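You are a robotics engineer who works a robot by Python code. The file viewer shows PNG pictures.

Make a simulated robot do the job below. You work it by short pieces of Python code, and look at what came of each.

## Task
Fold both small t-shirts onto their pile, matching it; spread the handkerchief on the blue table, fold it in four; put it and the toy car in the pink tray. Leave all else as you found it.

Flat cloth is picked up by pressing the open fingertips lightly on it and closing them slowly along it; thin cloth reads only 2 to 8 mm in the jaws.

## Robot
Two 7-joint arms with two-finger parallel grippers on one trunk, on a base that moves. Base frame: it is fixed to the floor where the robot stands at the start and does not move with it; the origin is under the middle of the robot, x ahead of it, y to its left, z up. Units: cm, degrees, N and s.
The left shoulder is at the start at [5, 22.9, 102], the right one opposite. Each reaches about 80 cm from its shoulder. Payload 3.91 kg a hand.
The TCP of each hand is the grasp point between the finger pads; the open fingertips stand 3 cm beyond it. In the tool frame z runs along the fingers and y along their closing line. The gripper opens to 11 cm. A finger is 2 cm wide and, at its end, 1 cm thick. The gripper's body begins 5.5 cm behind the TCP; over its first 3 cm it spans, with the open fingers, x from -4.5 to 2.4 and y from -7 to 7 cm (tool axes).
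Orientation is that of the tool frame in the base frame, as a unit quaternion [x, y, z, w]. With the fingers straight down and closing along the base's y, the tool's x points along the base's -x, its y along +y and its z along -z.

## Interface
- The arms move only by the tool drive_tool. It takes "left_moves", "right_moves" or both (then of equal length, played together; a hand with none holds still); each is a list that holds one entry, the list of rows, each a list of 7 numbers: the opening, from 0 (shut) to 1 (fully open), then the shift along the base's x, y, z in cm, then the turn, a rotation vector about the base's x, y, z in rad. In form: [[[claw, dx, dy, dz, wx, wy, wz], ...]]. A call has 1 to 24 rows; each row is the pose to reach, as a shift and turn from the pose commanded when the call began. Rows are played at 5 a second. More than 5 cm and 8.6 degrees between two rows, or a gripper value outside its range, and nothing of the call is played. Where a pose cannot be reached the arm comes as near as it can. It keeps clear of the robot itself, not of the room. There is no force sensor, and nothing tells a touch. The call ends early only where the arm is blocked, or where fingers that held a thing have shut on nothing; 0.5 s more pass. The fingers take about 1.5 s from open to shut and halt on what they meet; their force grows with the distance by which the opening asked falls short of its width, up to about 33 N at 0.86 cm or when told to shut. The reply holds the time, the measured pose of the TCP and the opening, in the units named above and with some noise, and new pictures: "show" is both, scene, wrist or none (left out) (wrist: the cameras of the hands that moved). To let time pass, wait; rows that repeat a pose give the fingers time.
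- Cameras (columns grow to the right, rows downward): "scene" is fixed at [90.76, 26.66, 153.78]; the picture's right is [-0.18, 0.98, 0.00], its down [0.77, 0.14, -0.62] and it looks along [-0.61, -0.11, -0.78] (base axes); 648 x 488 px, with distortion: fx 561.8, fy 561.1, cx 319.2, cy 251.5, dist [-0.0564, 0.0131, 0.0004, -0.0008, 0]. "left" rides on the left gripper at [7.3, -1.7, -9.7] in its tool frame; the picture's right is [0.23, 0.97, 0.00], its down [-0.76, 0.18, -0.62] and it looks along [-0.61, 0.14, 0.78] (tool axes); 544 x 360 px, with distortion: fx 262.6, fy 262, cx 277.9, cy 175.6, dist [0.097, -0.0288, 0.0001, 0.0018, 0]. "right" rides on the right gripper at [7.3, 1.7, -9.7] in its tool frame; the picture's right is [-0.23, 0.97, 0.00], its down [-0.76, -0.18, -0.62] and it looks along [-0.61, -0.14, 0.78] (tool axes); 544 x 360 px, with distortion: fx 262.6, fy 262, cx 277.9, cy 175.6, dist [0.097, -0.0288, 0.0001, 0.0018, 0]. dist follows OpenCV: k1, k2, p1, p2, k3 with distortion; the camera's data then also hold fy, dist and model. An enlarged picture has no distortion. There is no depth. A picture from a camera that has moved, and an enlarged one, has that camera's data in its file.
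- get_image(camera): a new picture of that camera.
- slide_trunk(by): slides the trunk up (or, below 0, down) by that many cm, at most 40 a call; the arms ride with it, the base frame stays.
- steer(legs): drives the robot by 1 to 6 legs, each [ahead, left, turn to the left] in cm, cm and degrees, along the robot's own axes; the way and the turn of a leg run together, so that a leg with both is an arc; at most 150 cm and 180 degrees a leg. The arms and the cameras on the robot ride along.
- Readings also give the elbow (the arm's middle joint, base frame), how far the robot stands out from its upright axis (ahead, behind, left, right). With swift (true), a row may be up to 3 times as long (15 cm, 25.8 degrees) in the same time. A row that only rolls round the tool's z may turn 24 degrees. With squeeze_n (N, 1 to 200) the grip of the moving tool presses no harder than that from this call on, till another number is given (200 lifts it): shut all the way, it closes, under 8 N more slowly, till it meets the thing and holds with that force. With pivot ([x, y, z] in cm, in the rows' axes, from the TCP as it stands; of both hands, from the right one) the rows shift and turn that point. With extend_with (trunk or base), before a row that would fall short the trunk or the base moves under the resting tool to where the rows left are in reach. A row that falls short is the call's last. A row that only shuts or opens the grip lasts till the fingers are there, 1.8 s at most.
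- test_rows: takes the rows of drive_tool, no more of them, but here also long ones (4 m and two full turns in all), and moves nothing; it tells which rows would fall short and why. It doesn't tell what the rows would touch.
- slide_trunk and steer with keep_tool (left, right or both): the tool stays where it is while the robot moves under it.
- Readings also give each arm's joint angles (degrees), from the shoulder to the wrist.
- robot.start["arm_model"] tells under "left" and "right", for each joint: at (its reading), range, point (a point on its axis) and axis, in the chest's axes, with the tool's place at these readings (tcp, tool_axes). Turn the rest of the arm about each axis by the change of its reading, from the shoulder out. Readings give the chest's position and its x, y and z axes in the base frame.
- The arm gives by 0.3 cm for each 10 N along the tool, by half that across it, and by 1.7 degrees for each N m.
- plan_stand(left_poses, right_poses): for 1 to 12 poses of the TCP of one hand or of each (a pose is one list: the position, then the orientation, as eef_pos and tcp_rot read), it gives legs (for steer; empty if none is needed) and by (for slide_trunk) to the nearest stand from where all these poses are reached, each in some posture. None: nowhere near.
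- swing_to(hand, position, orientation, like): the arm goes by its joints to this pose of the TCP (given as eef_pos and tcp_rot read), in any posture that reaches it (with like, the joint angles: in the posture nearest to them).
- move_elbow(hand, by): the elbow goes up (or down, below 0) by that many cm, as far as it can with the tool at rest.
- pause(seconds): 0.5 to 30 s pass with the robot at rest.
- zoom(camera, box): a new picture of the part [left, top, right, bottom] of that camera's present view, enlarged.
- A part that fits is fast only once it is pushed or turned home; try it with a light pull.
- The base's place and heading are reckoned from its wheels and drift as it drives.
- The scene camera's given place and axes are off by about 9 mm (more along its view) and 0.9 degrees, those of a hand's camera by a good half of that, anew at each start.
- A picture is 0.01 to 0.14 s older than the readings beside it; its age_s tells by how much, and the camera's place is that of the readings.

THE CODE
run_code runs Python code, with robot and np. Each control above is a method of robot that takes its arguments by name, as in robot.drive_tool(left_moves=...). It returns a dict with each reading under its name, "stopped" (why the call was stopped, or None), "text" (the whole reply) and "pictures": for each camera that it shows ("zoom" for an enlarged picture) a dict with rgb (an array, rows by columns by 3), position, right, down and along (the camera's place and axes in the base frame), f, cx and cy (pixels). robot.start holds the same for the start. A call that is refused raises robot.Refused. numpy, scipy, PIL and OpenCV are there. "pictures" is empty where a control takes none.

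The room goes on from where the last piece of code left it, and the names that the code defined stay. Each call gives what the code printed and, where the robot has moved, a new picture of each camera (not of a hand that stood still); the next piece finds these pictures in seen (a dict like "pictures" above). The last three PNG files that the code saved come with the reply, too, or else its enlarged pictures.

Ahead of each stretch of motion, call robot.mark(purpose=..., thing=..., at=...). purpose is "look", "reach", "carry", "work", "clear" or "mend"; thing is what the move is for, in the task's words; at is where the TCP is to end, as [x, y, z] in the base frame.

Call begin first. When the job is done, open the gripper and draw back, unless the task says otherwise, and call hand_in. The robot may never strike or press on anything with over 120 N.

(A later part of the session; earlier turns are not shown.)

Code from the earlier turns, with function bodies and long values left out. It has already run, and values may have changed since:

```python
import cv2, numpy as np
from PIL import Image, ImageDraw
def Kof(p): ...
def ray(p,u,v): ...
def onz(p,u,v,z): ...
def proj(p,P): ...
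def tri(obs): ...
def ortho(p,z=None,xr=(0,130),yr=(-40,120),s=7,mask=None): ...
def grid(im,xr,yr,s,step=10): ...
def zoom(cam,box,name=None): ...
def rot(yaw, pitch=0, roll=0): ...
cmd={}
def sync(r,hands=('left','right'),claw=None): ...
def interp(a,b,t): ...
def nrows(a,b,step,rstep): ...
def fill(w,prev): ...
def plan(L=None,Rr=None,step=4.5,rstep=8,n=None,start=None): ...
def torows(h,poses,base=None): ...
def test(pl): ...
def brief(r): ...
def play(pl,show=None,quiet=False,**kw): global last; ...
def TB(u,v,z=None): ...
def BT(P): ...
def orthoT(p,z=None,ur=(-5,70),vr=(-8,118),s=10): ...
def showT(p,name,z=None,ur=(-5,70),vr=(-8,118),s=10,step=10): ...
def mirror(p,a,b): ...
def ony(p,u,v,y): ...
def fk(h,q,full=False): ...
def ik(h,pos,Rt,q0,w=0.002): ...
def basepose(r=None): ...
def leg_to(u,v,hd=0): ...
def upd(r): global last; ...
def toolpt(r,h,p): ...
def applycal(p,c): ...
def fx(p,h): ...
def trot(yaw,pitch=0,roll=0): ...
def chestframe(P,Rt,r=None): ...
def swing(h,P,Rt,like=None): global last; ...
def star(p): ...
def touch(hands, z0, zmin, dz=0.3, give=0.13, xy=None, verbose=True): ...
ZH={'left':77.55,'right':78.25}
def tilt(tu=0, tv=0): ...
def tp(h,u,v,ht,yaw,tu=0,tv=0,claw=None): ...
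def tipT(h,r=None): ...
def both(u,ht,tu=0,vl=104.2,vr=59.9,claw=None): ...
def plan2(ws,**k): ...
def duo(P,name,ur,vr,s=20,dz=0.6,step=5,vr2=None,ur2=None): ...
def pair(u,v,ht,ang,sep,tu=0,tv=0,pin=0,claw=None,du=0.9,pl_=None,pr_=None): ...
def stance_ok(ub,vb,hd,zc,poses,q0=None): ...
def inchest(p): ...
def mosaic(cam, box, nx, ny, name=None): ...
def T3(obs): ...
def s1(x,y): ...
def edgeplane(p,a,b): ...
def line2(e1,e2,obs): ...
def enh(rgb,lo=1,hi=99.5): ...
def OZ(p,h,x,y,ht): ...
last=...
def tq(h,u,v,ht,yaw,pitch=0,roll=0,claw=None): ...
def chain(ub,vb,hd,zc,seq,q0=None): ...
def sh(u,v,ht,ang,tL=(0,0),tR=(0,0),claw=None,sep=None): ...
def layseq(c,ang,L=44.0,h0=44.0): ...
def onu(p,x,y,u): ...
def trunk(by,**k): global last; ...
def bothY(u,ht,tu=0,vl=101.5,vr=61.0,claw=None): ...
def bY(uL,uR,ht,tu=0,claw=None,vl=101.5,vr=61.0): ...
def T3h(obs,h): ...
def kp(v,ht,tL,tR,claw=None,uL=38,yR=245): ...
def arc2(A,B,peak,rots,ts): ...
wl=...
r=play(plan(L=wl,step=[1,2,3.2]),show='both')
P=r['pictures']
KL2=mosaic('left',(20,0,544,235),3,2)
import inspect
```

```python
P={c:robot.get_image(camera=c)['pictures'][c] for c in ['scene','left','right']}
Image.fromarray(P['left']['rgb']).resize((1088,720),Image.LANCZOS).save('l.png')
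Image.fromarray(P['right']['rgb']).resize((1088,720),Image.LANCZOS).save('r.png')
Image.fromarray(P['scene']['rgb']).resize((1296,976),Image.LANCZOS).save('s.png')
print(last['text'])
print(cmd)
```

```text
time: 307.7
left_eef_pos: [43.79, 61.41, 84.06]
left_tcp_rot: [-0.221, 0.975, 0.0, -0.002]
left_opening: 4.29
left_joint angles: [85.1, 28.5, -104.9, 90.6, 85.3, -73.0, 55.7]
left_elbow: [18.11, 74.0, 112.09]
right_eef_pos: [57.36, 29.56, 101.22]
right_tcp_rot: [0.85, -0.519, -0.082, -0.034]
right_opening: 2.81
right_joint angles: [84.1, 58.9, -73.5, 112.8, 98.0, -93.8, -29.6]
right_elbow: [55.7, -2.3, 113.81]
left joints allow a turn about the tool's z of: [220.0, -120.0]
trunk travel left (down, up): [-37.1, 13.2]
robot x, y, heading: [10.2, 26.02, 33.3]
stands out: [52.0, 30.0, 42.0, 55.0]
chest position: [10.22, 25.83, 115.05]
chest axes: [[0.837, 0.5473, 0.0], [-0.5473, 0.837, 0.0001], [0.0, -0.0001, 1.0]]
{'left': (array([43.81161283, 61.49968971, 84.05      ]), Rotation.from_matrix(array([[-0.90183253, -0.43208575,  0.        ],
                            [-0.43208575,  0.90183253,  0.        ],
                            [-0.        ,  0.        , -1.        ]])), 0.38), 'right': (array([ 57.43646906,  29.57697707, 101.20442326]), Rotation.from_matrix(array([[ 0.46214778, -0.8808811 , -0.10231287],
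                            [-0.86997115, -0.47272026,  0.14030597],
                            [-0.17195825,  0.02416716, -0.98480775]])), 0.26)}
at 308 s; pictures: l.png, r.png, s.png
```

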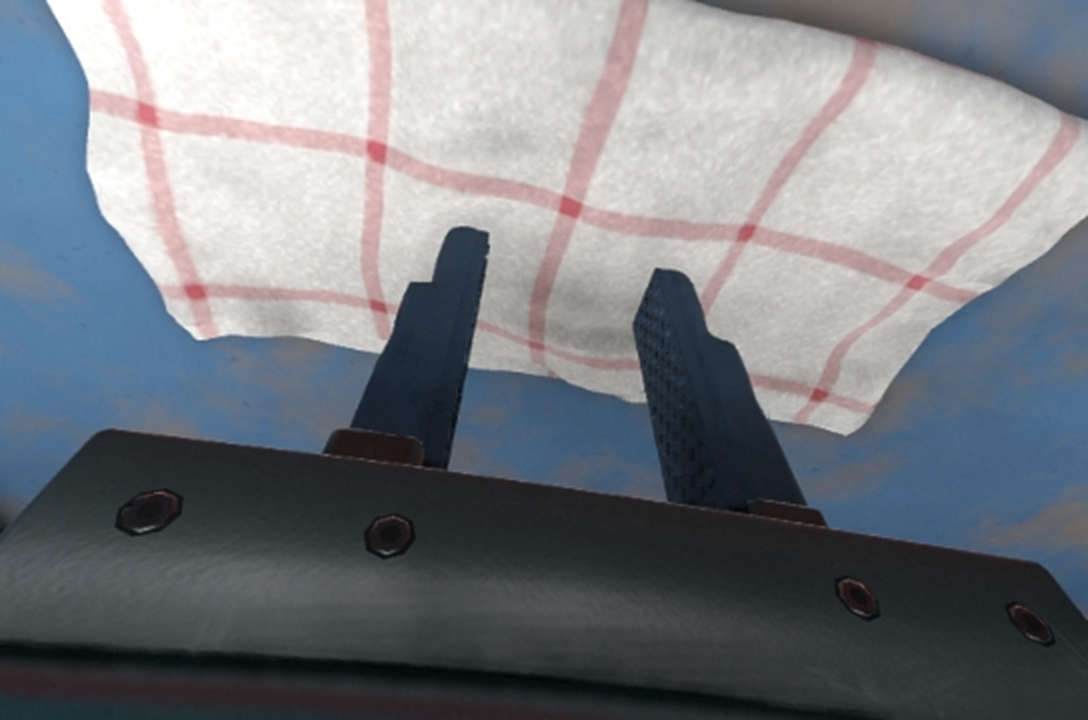

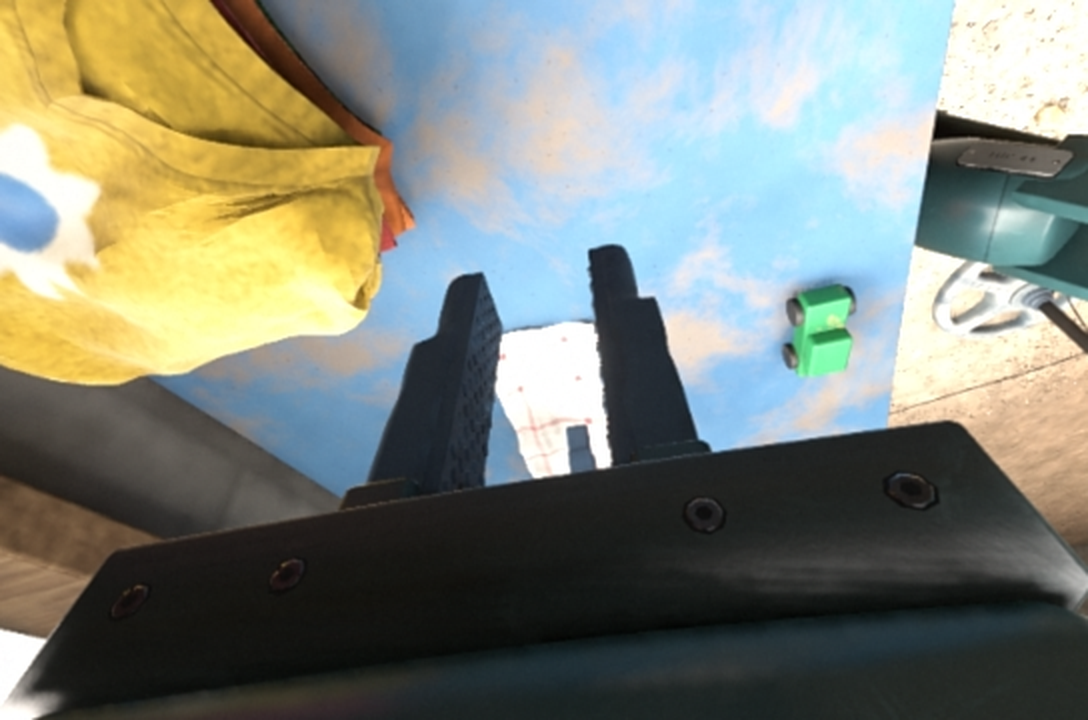

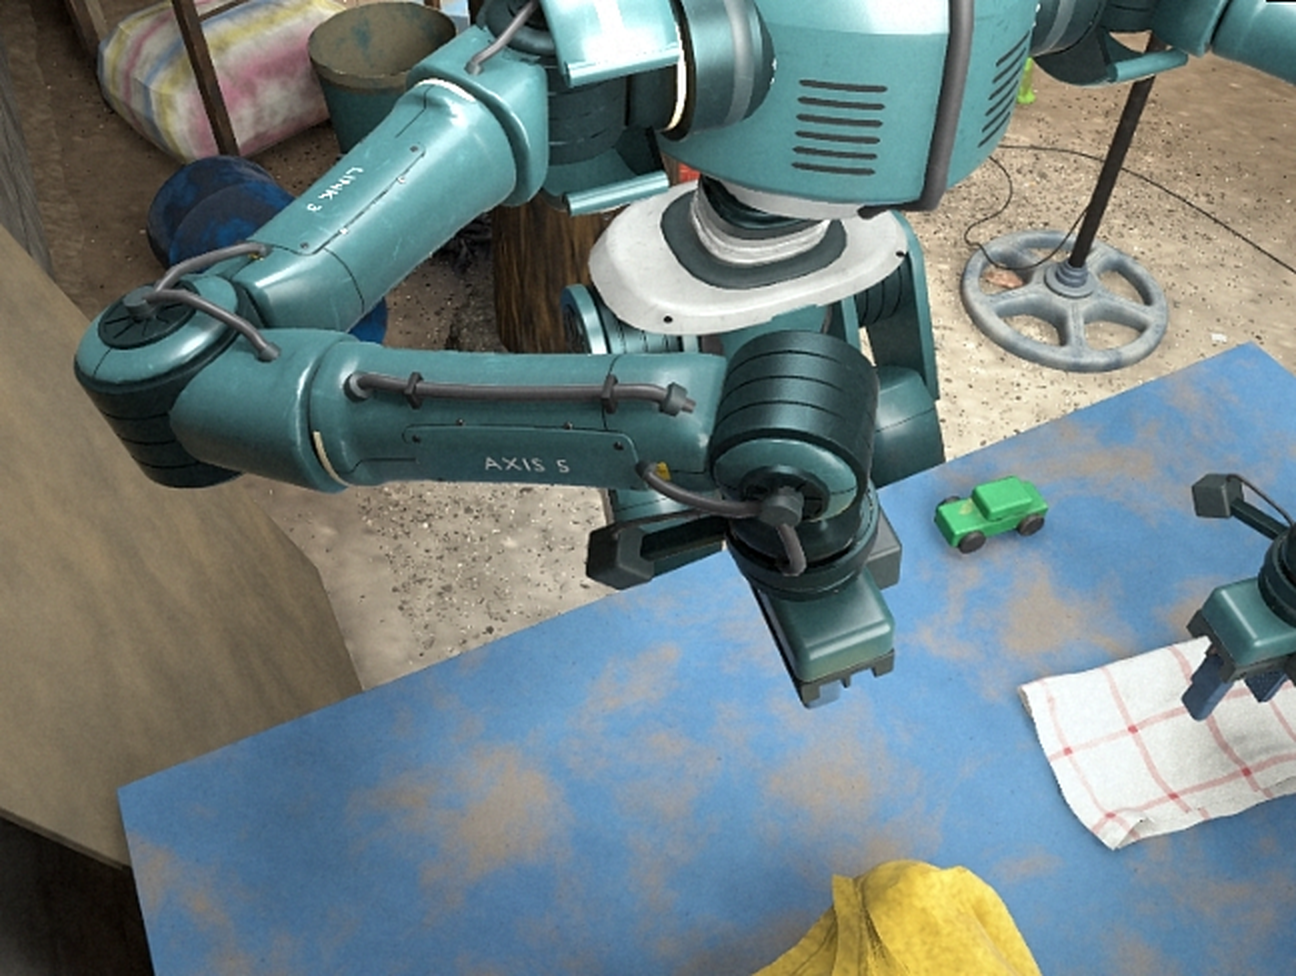

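```python
p=tp('left',29.8,75.25,0,-10.5)
robot.mark(purpose="reach",thing="handkerchief",at=[float(p[0][0]),float(p[0][1]),80.4])
r=touch(['left'],80.45,80.05,dz=0.2,give=0.15)
print(r['left_eef_pos'],r['left_opening'])
```

```text
left cmd 80.45 give 0.12
left cmd 80.25 give 0.3
[43.81, 61.41, 80.55] 4.17
at 309 s; pictures: scene, left
```

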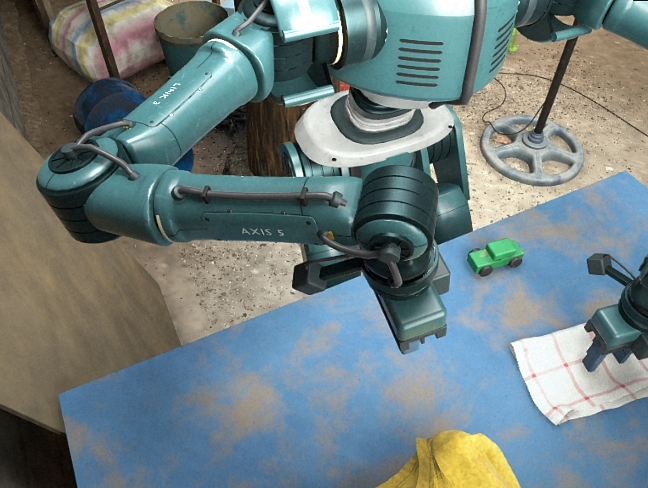

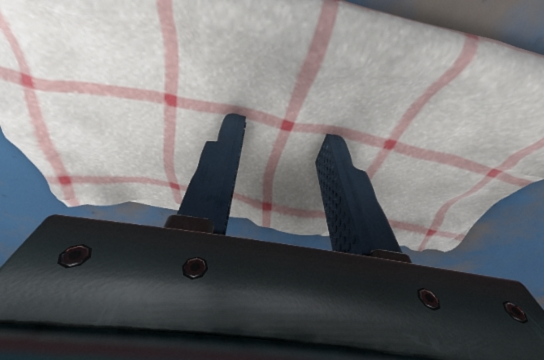

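```python
robot.mark(purpose="work",thing="handkerchief",at=[float(x) for x in cmd['left'][0]])
p0=cmd['left'][0].copy();p0[2]=80.35
r=play(plan(L=[(p0,None,0)],n=[4]),show='both')
print(r['left_opening'])
Image.fromarray(r['pictures']['left']['rgb']).resize((1088,720),Image.LANCZOS).save('l.png')
zoom('scene',(490,290,648,440),'s.png')
```

```text
t 316.0 stopped None
  left [43.86, 61.4, 80.59] cmd [43.81 61.5  80.35] open 0.31 q [81.6, 27.2, -106.7, 87.5, 83.1, -69.0, 54.8] el [18.5, 73.51, 110.39]
  right [57.34, 29.53, 101.23] cmd [ 57.44  29.58 101.2 ] open 2.81 q [84.0, 58.9, -73.6, 112.8, 97.9, -93.7, -29.6] el [55.7, -2.41, 113.91]
  chest [10.2, 25.8, 115.12] base [10.2, 26.02, 33.3]
0.31
at 316 s; pictures: scene, left, l.png, s.png
```

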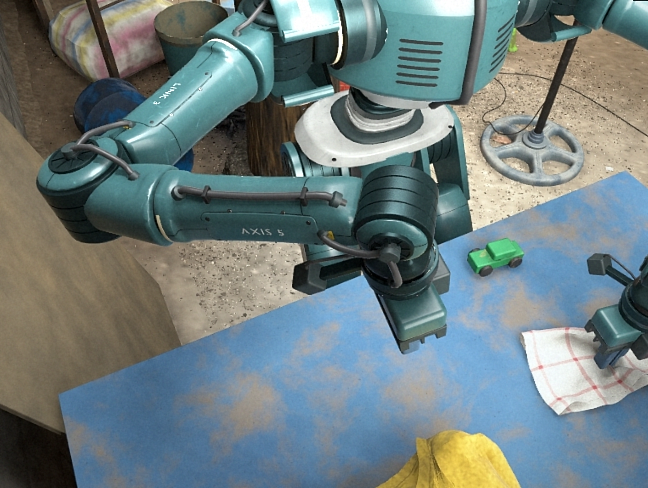

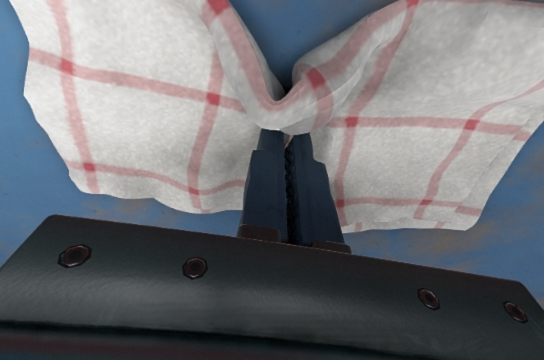

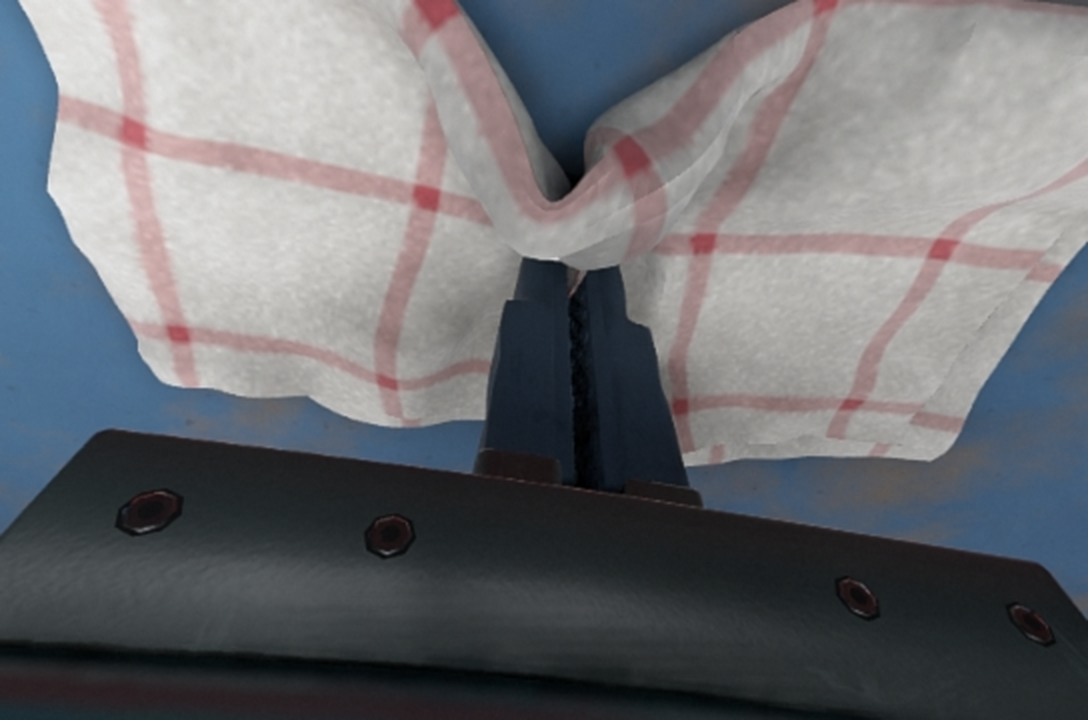

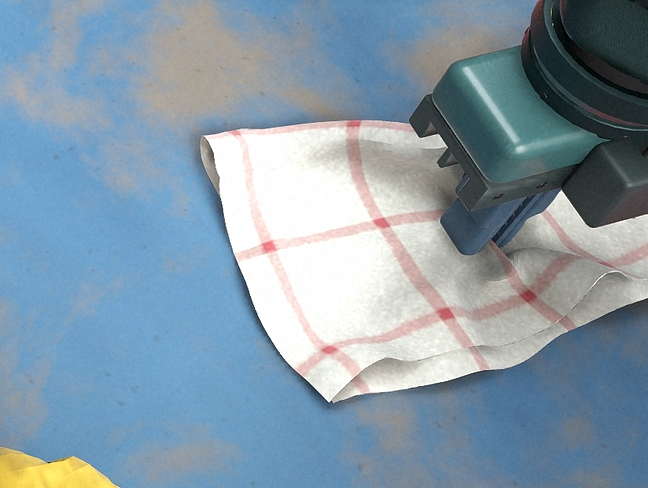

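```python
zoom('scene',(570,340,648,420),'s.png')
zoom('right',(230,150,320,240),'r.png')
mosaic('left',(0,0,544,260),3,2,'l.png')
```

```text
at 316 s; pictures: s.png, r.png, l.png
```

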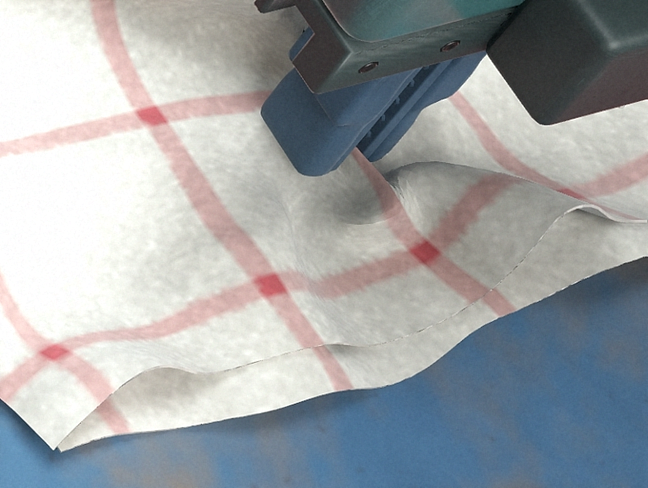

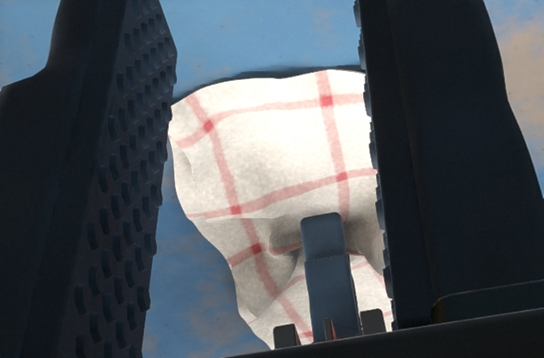

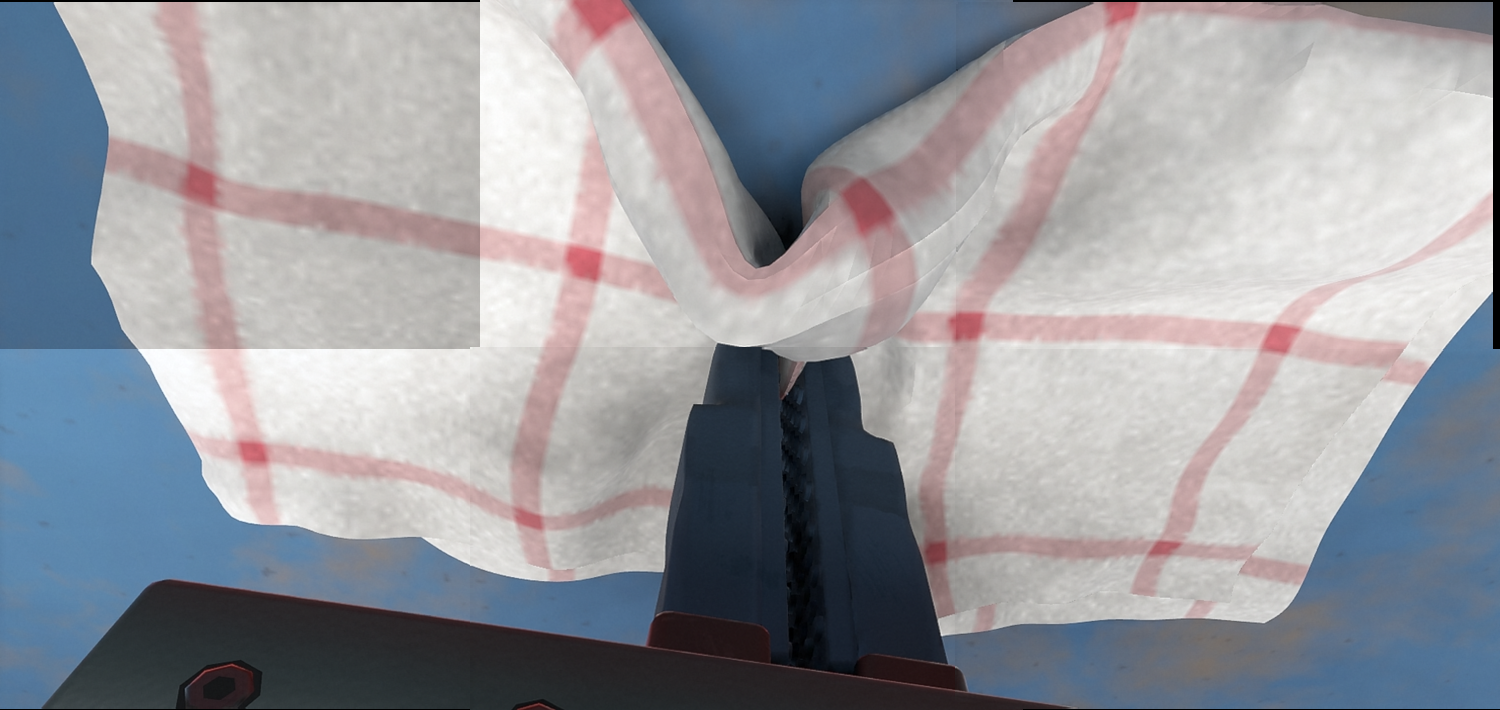

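```python
p=tp('left',29.8,75.25,4.5,-10.5)
robot.mark(purpose="work",thing="handkerchief",at=[float(x) for x in p[0]])
r=play(plan(L=[p],n=[3]),show='both')
print(r['left_opening'])
Image.fromarray(r['pictures']['left']['rgb']).resize((1088,720),Image.LANCZOS).save('l.png')
zoom('scene',(510,300,648,430),'s.png')
zoom('right',(230,150,320,240),'r.png')
```

```text
t 317.0 stopped None
  left [43.72, 61.4, 85.04] cmd [43.84 61.46 85.05] open 0.2 q [85.6, 29.2, -104.1, 91.4, 85.8, -73.9, 55.5] el [17.9, 74.21, 112.51]
  right [57.36, 29.55, 101.23] cmd [ 57.44  29.58 101.2 ] open 2.81 q [84.0, 58.9, -73.6, 112.8, 97.9, -93.7, -29.6] el [55.7, -2.41, 113.91]
  chest [10.21, 25.82, 115.12] base [10.2, 26.02, 33.3]
0.2
at 317 s; pictures: scene, left, l.png, s.png, r.png
```

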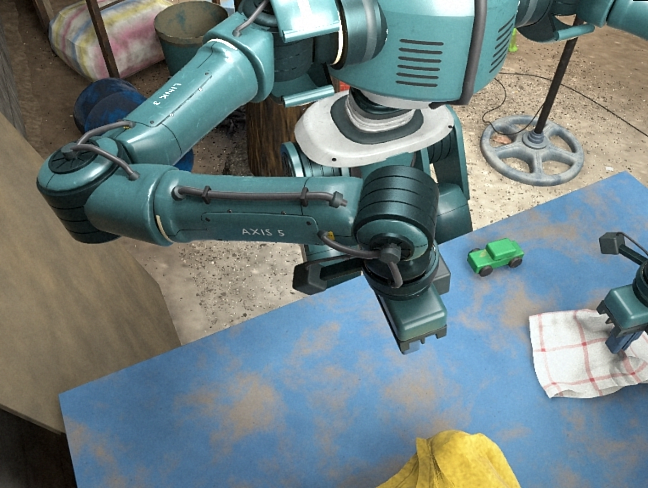

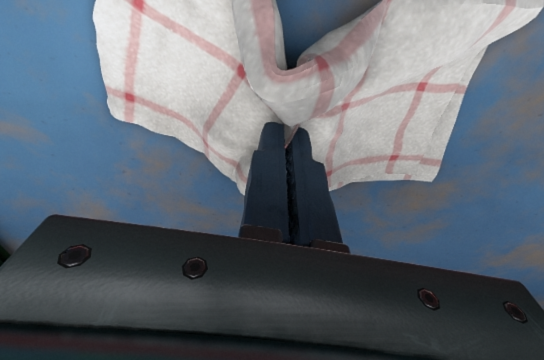

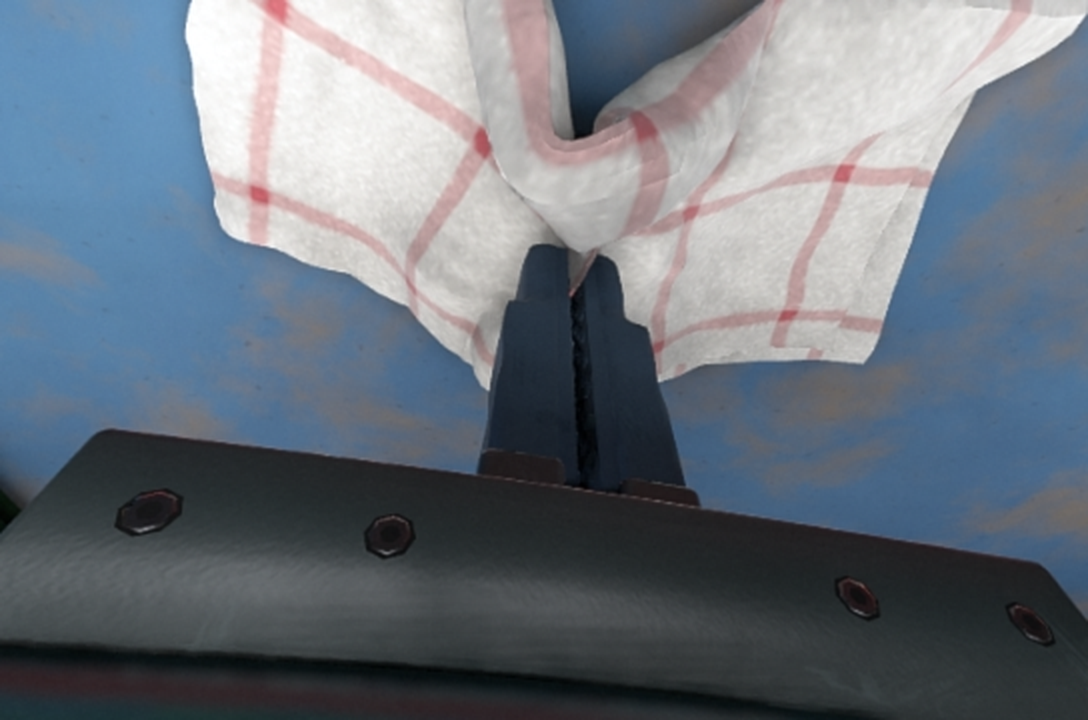

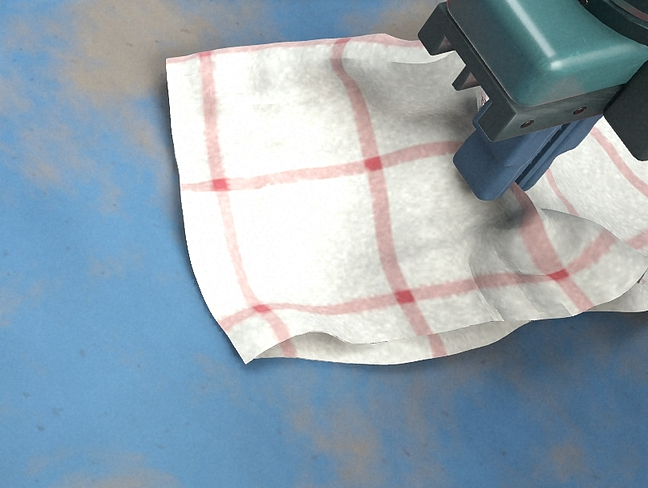

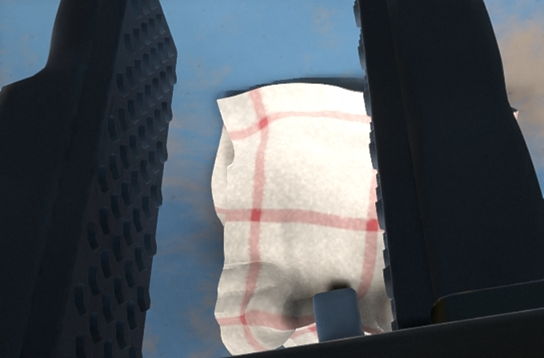

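```python
a=zoom('scene',(590,365,648,410),'s.png')
b=zoom('left',(230,0,350,110),'l.png')
c=zoom('right',(245,195,300,240),'r.png')
```

```text
at 317 s; pictures: s.png, l.png, r.png
```

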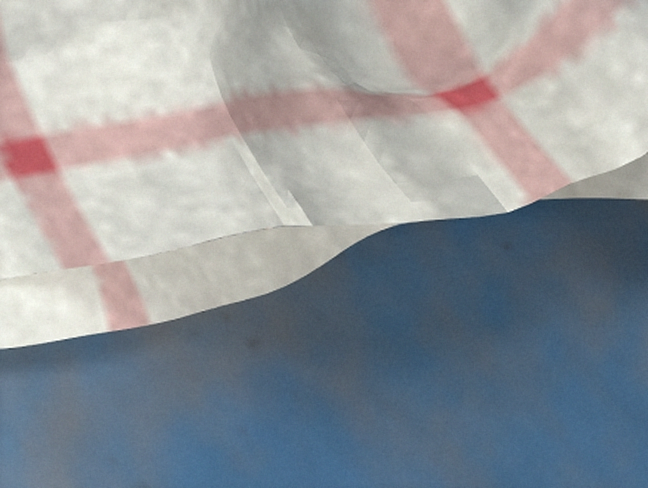

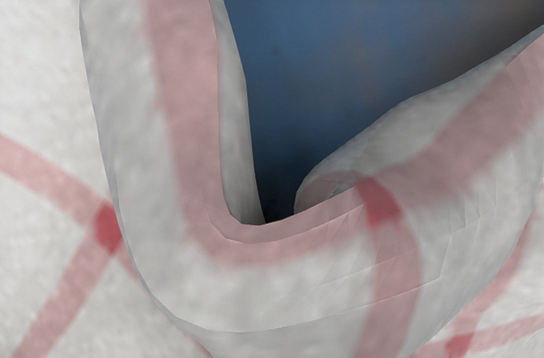

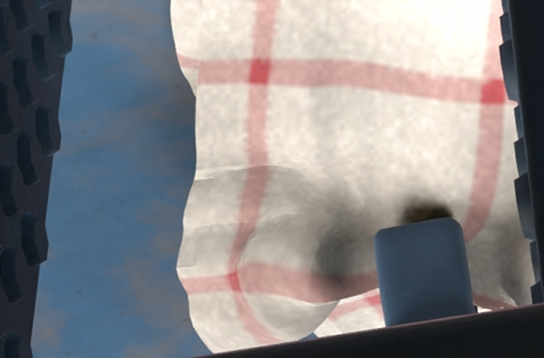

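```python
p=tp('left',29.8,75.25,11,-10.5)
robot.mark(purpose="work",thing="handkerchief",at=[float(x) for x in p[0]])
r=play(plan(L=[p],n=[4]),show='both')
print(r['left_opening'])
Image.fromarray(r['pictures']['left']['rgb']).resize((1088,720),Image.LANCZOS).save('l.png')
zoom('scene',(510,270,648,410),'s.png')
zoom('right',(230,150,320,240),'r.png')
```

```text
t 318.1 stopped None
  left [43.82, 61.41, 91.63] cmd [43.84 61.46 91.55] open 0.2 q [92.2, 30.7, -101.0, 94.4, 91.5, -79.9, 55.6] el [17.3, 74.7, 115.8]
  right [57.36, 29.55, 101.22] cmd [ 57.44  29.58 101.2 ] open 2.81 q [84.1, 58.9, -73.5, 112.8, 98.0, -93.8, -29.6] el [55.7, -2.31, 113.8]
  chest [10.21, 25.82, 115.05] base [10.2, 26.02, 33.3]
0.2
at 318 s; pictures: scene, left, l.png, s.png, r.png
```

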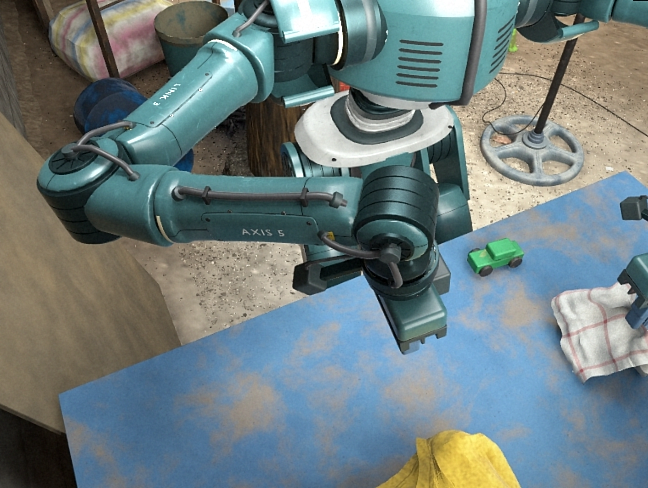

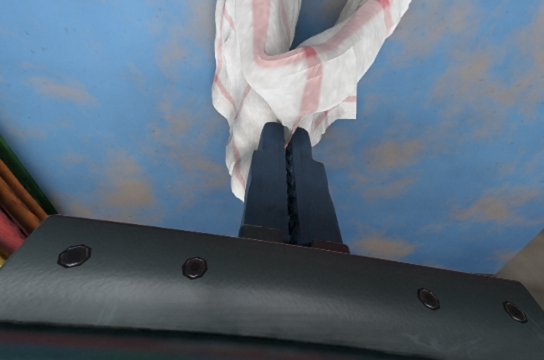

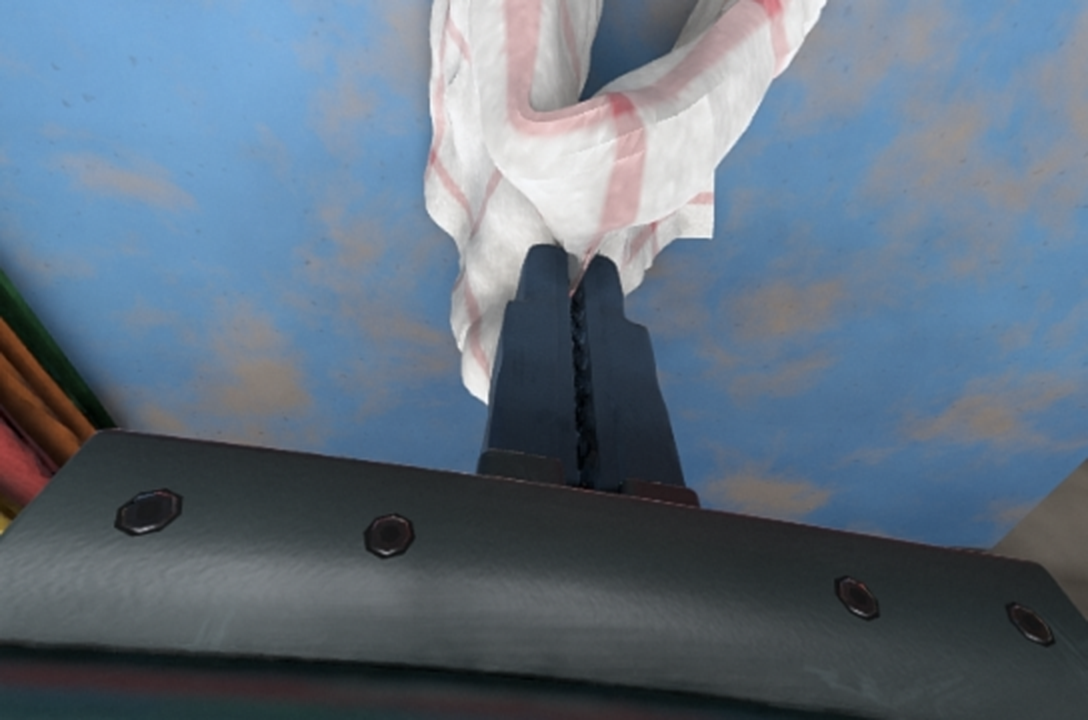

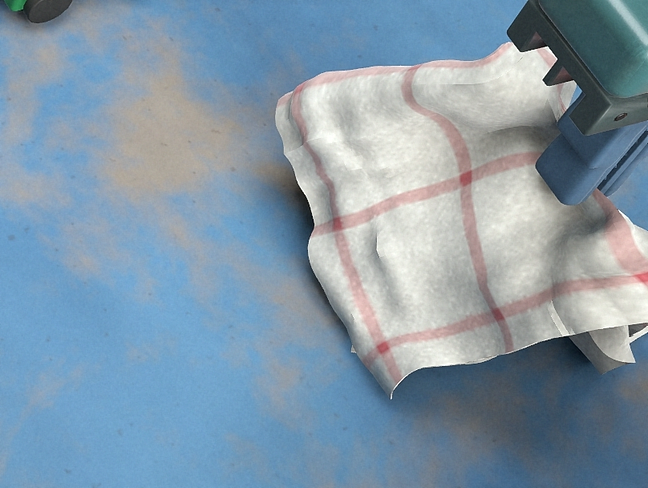

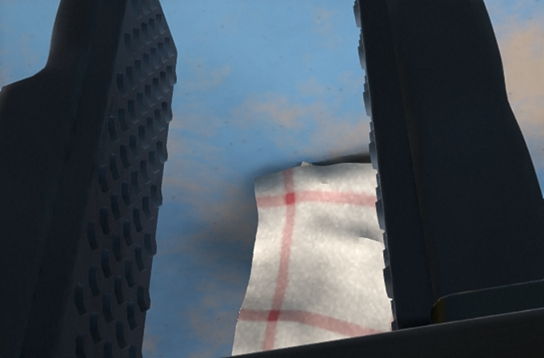

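```python
a=zoom('scene',(540,270,648,400),'s.png')
b=mosaic('left',(180,0,440,220),2,2,'l.png')
P={c:robot.get_image(camera=c)['pictures'][c] for c in ['scene','left','right']}
Image.fromarray(P['right']['rgb']).resize((1088,720),Image.LANCZOS).save('r.png')
```

```text
at 318 s; pictures: s.png, l.png, r.png
```

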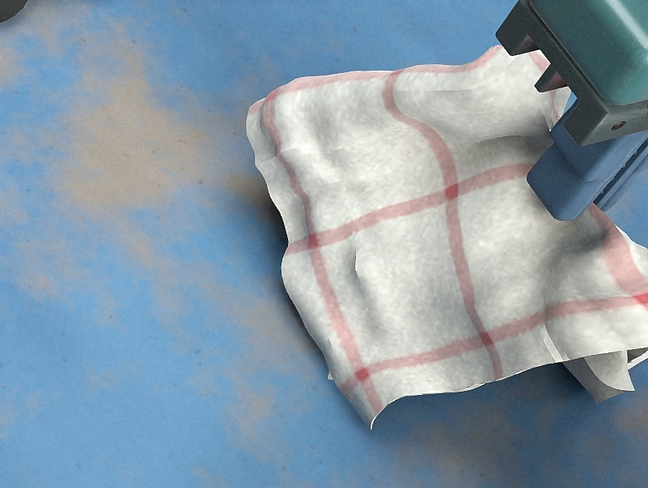

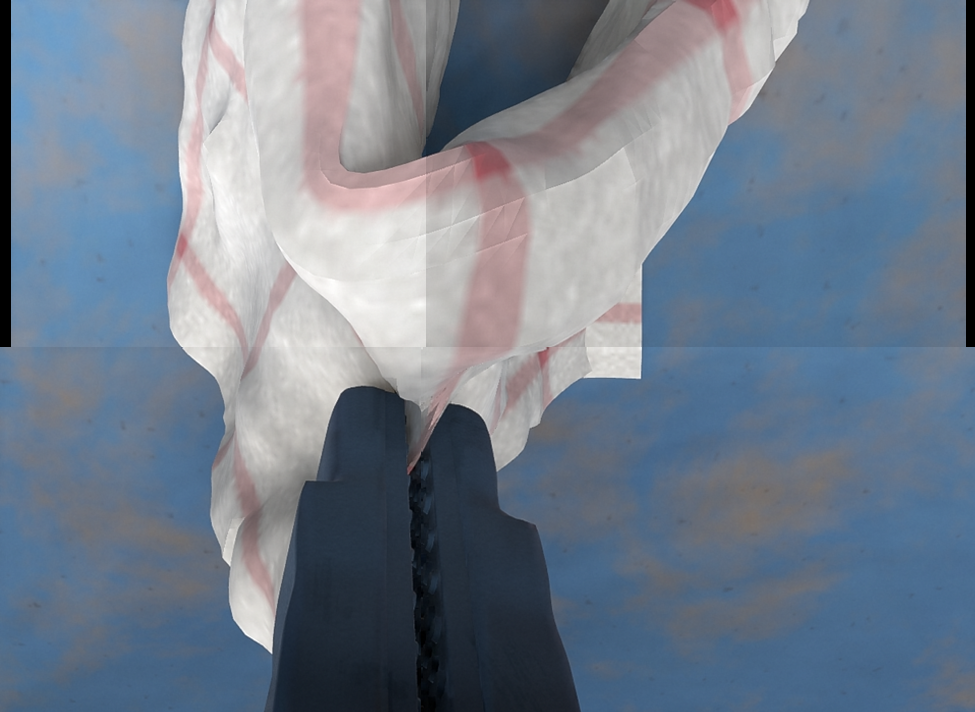

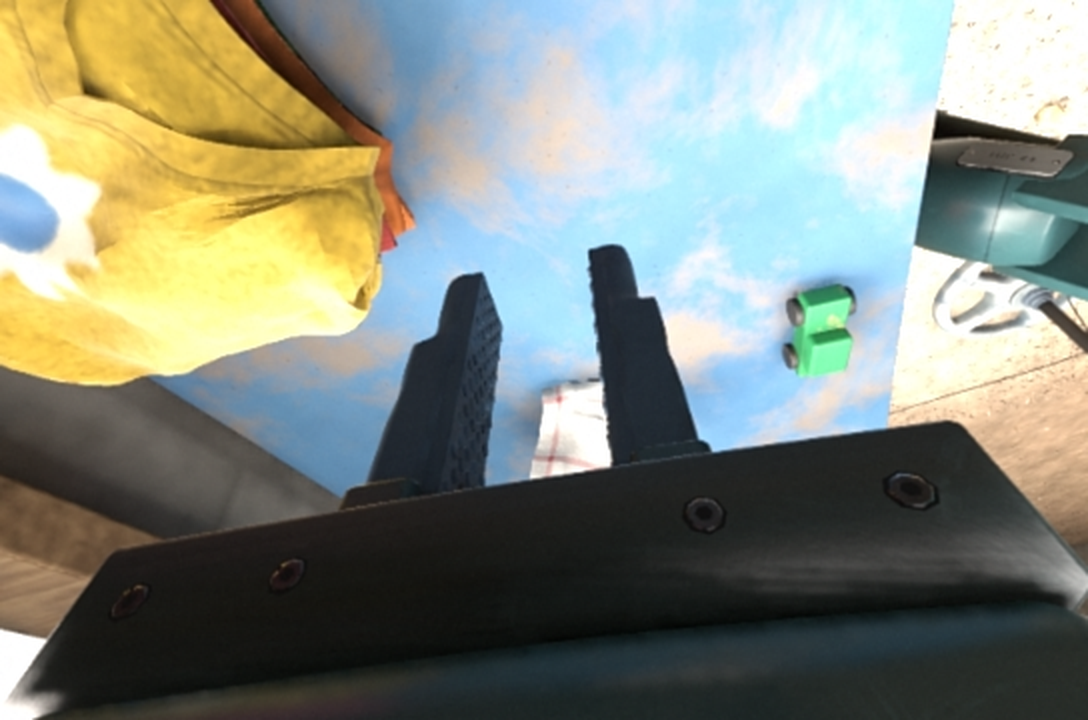

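```python
c=zoom('right',(250,175,320,245),'r.png')
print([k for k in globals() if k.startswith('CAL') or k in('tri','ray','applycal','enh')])
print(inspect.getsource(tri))
print(a['f'],a['cx'],a['cy'],c['f'],c['cx'],c['cy'])
```

```text
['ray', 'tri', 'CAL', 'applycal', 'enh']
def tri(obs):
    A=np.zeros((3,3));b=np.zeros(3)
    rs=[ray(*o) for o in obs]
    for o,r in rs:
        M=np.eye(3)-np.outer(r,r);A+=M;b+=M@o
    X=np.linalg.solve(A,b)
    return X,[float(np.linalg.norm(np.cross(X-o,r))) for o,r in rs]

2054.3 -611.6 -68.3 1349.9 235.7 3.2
at 318 s; pictures: r.png
```

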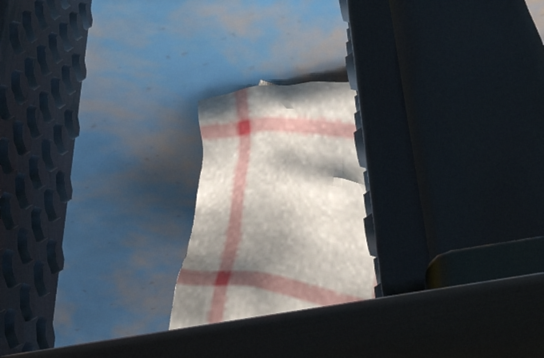

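```python
cR=fx(c,'right');bL=fx(b,'left')
print('far row col1',T3([(a,362,373),(cR,243,128)]))
print('far row col2',T3([(a,487,338),(cR,223,279)]))
print('far corner',T3([(a,372,428),(cR,199,101)]))
print('inner corner',T3([(a,329,377),(cR,263,81)]))
print('mid row col1',T3([(a,313,241),(bL,182,243)]))
print('near row col1',T3([(a,268,102),(bL,210,20)]))
print('tip',tipT('left'))
# +v inner corner if on the table
print(OZ(b,'left',640,378,0.3),OZ(b,'left',590,372,1))
```

```text
far row col1 (array([30.7, 69.2,  3.1]), array([0.04, 0.04]))
far row col2 (array([32.6, 71.4,  7.6]), array([0.03, 0.03]))
far corner (array([32.2, 69.2,  1.4]), array([0.01, 0.01]))
inner corner (array([29.8, 69.3,  1.3]), array([0., 0.]))
mid row col1 (array([27.1, 70.3,  6.1]), array([1.27, 1.27]))
near row col1 (array([22.7, 71.3,  8.4]), array([1.75, 1.75]))
tip [29.75 75.21 11.08]
[33.5 82.4  0.3] [33.1 80.7  1. ]
at 318 s; pictures: none, as the robot has not moved
```

```python
YW=-27;dd=np.array([np.sin(np.radians(YW)),-np.cos(np.radians(YW))])
def LW(s,h,th,yaw=YW,claw=None):
    c=np.array([29.8,75.25])+s*dd
    return tp('left',c[0],c[1],h,yaw,tu=-dd[0]*th,tv=-dd[1]*th,claw=claw)
Lw=[LW(-0.5,14.3,12,-24),LW(3,13,22),LW(7,11.2,25),LW(12,9.2,28),LW(17,5.8,30),LW(20.5,3,32)]
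Rw=[tp('right',26,32,23,55,claw=0.5),tp('right',30,24,25,30,claw=0.7),tp('right',32,20,26,15,claw=0.8),tp('right',33,18,26,5,claw=0.8),tp('right',33,18,26,0),tp('right',33,18,26,0)]
pl=plan(L=Lw,Rr=Rw,step=3.0)
print(len(pl['left']))
r=test(pl)
```

```text
17
every row is in reach
at 318 s; pictures: scene
```

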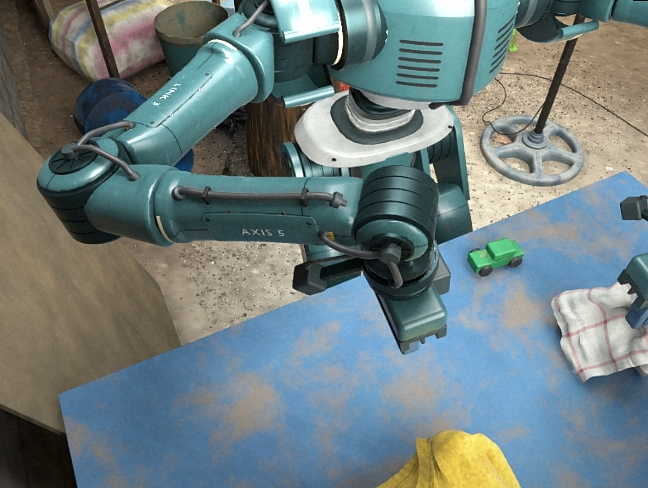

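```python
robot.mark(purpose="work",thing="handkerchief",at=[float(x) for x in Lw[-1][0]])
Rw=[tp('right',26,33,23,57,claw=0.5),tp('right',30,26,25,32,claw=0.7),tp('right',32,22,25,15,claw=0.8),tp('right',33,20,25,0,claw=0.8)]
pl=plan(L=Lw[:4],Rr=Rw,step=3.5)
print(len(pl['left']))
r=play(pl,show='both')
Image.fromarray(r['pictures']['left']['rgb']).resize((1088,720),Image.LANCZOS).save('l.png')
Image.fromarray(r['pictures']['right']['rgb']).resize((1088,720),Image.LANCZOS).save('r.png')
a=zoom('scene',(440,240,620,400),'s.png')
```

```text
13
t 321.4 stopped None
  left [45.98, 48.21, 89.49] cmd [45.96 48.22 89.4 ] open 0.2 q [93.7, -3.5, -110.2, 86.5, 83.6, -95.4, 65.9] el [29.7, 61.51, 116.39]
  right [78.97, 18.74, 106.29] cmd [ 78.98  18.7  106.25] open 8.84 q [93.7, 53.4, -75.6, 64.0, 84.3, -106.7, 8.3] el [56.59, 0.5, 116.89]
  chest [10.22, 25.88, 115.15] base [10.21, 26.02, 33.3]
at 322 s; pictures: scene, right, left, l.png, r.png, s.png
```

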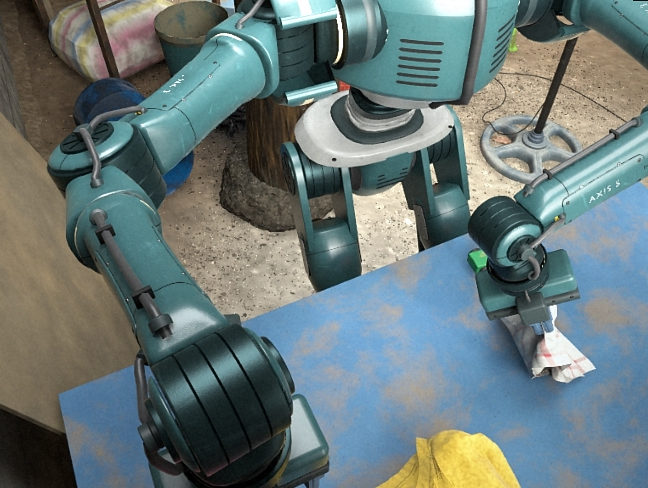

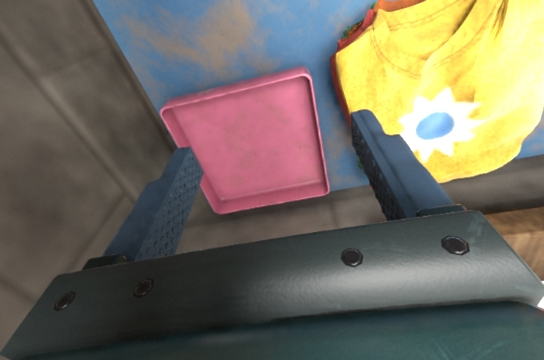

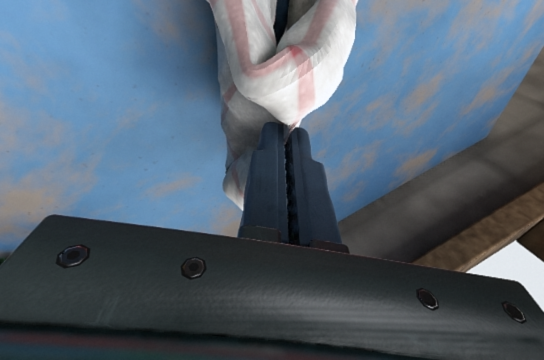

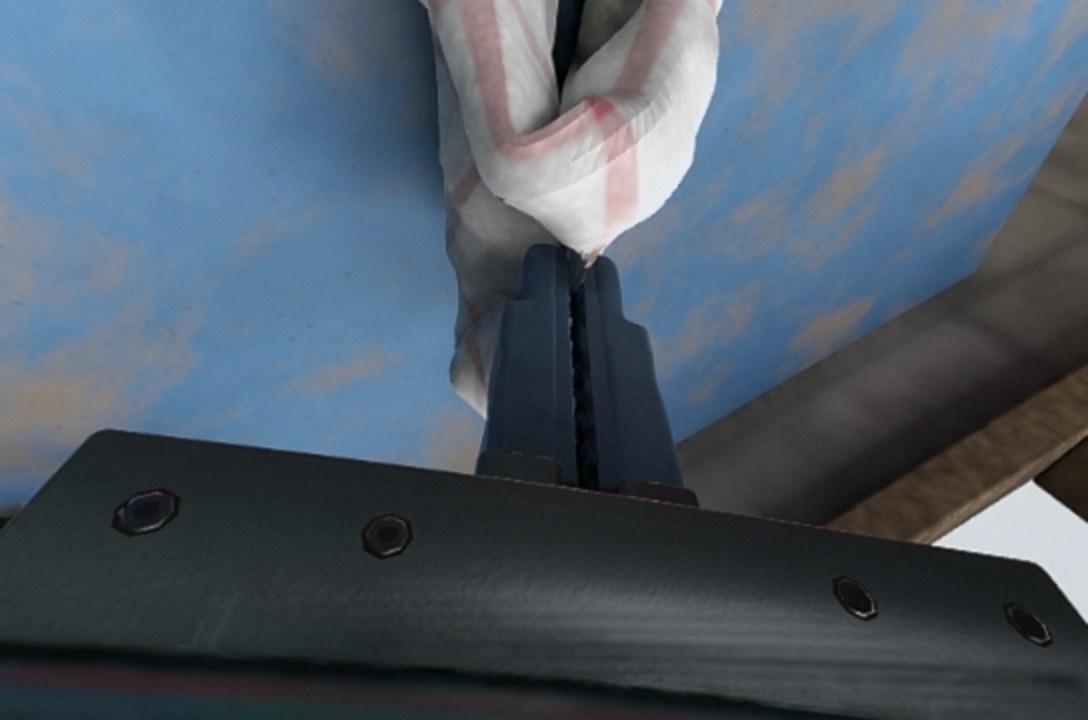

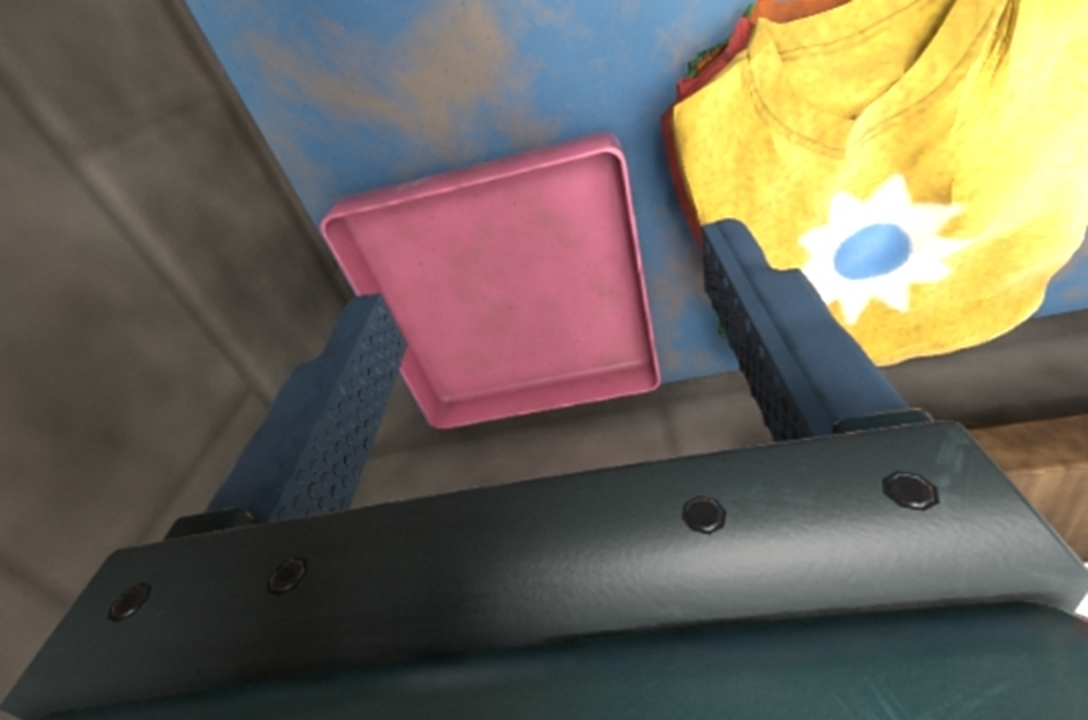

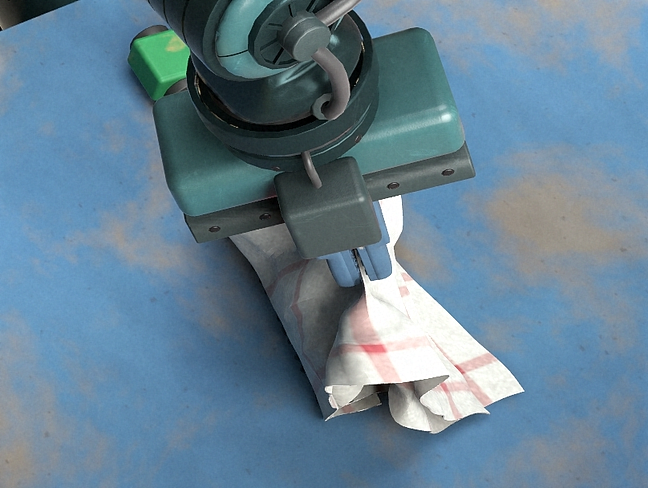

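```python
TRAY1=mosaic('right',(130,40,350,230),2,2,'r.png');TRAY1full=r['pictures']['right']
a=zoom('scene',(500,310,605,392),'s.png')
print(tipT('left'))
b=mosaic('left',(180,0,400,220),2,2,'l.png')
for xy in [(325,420),(523,392),(488,412),(435,432),(231,238)]:
    pass
print(a['f'],a['cx'],a['cy'])
```

```text
[24.35 64.54  9.29]
3251.9 -1045.9 -341.1
at 322 s; pictures: r.png, s.png, l.png
```

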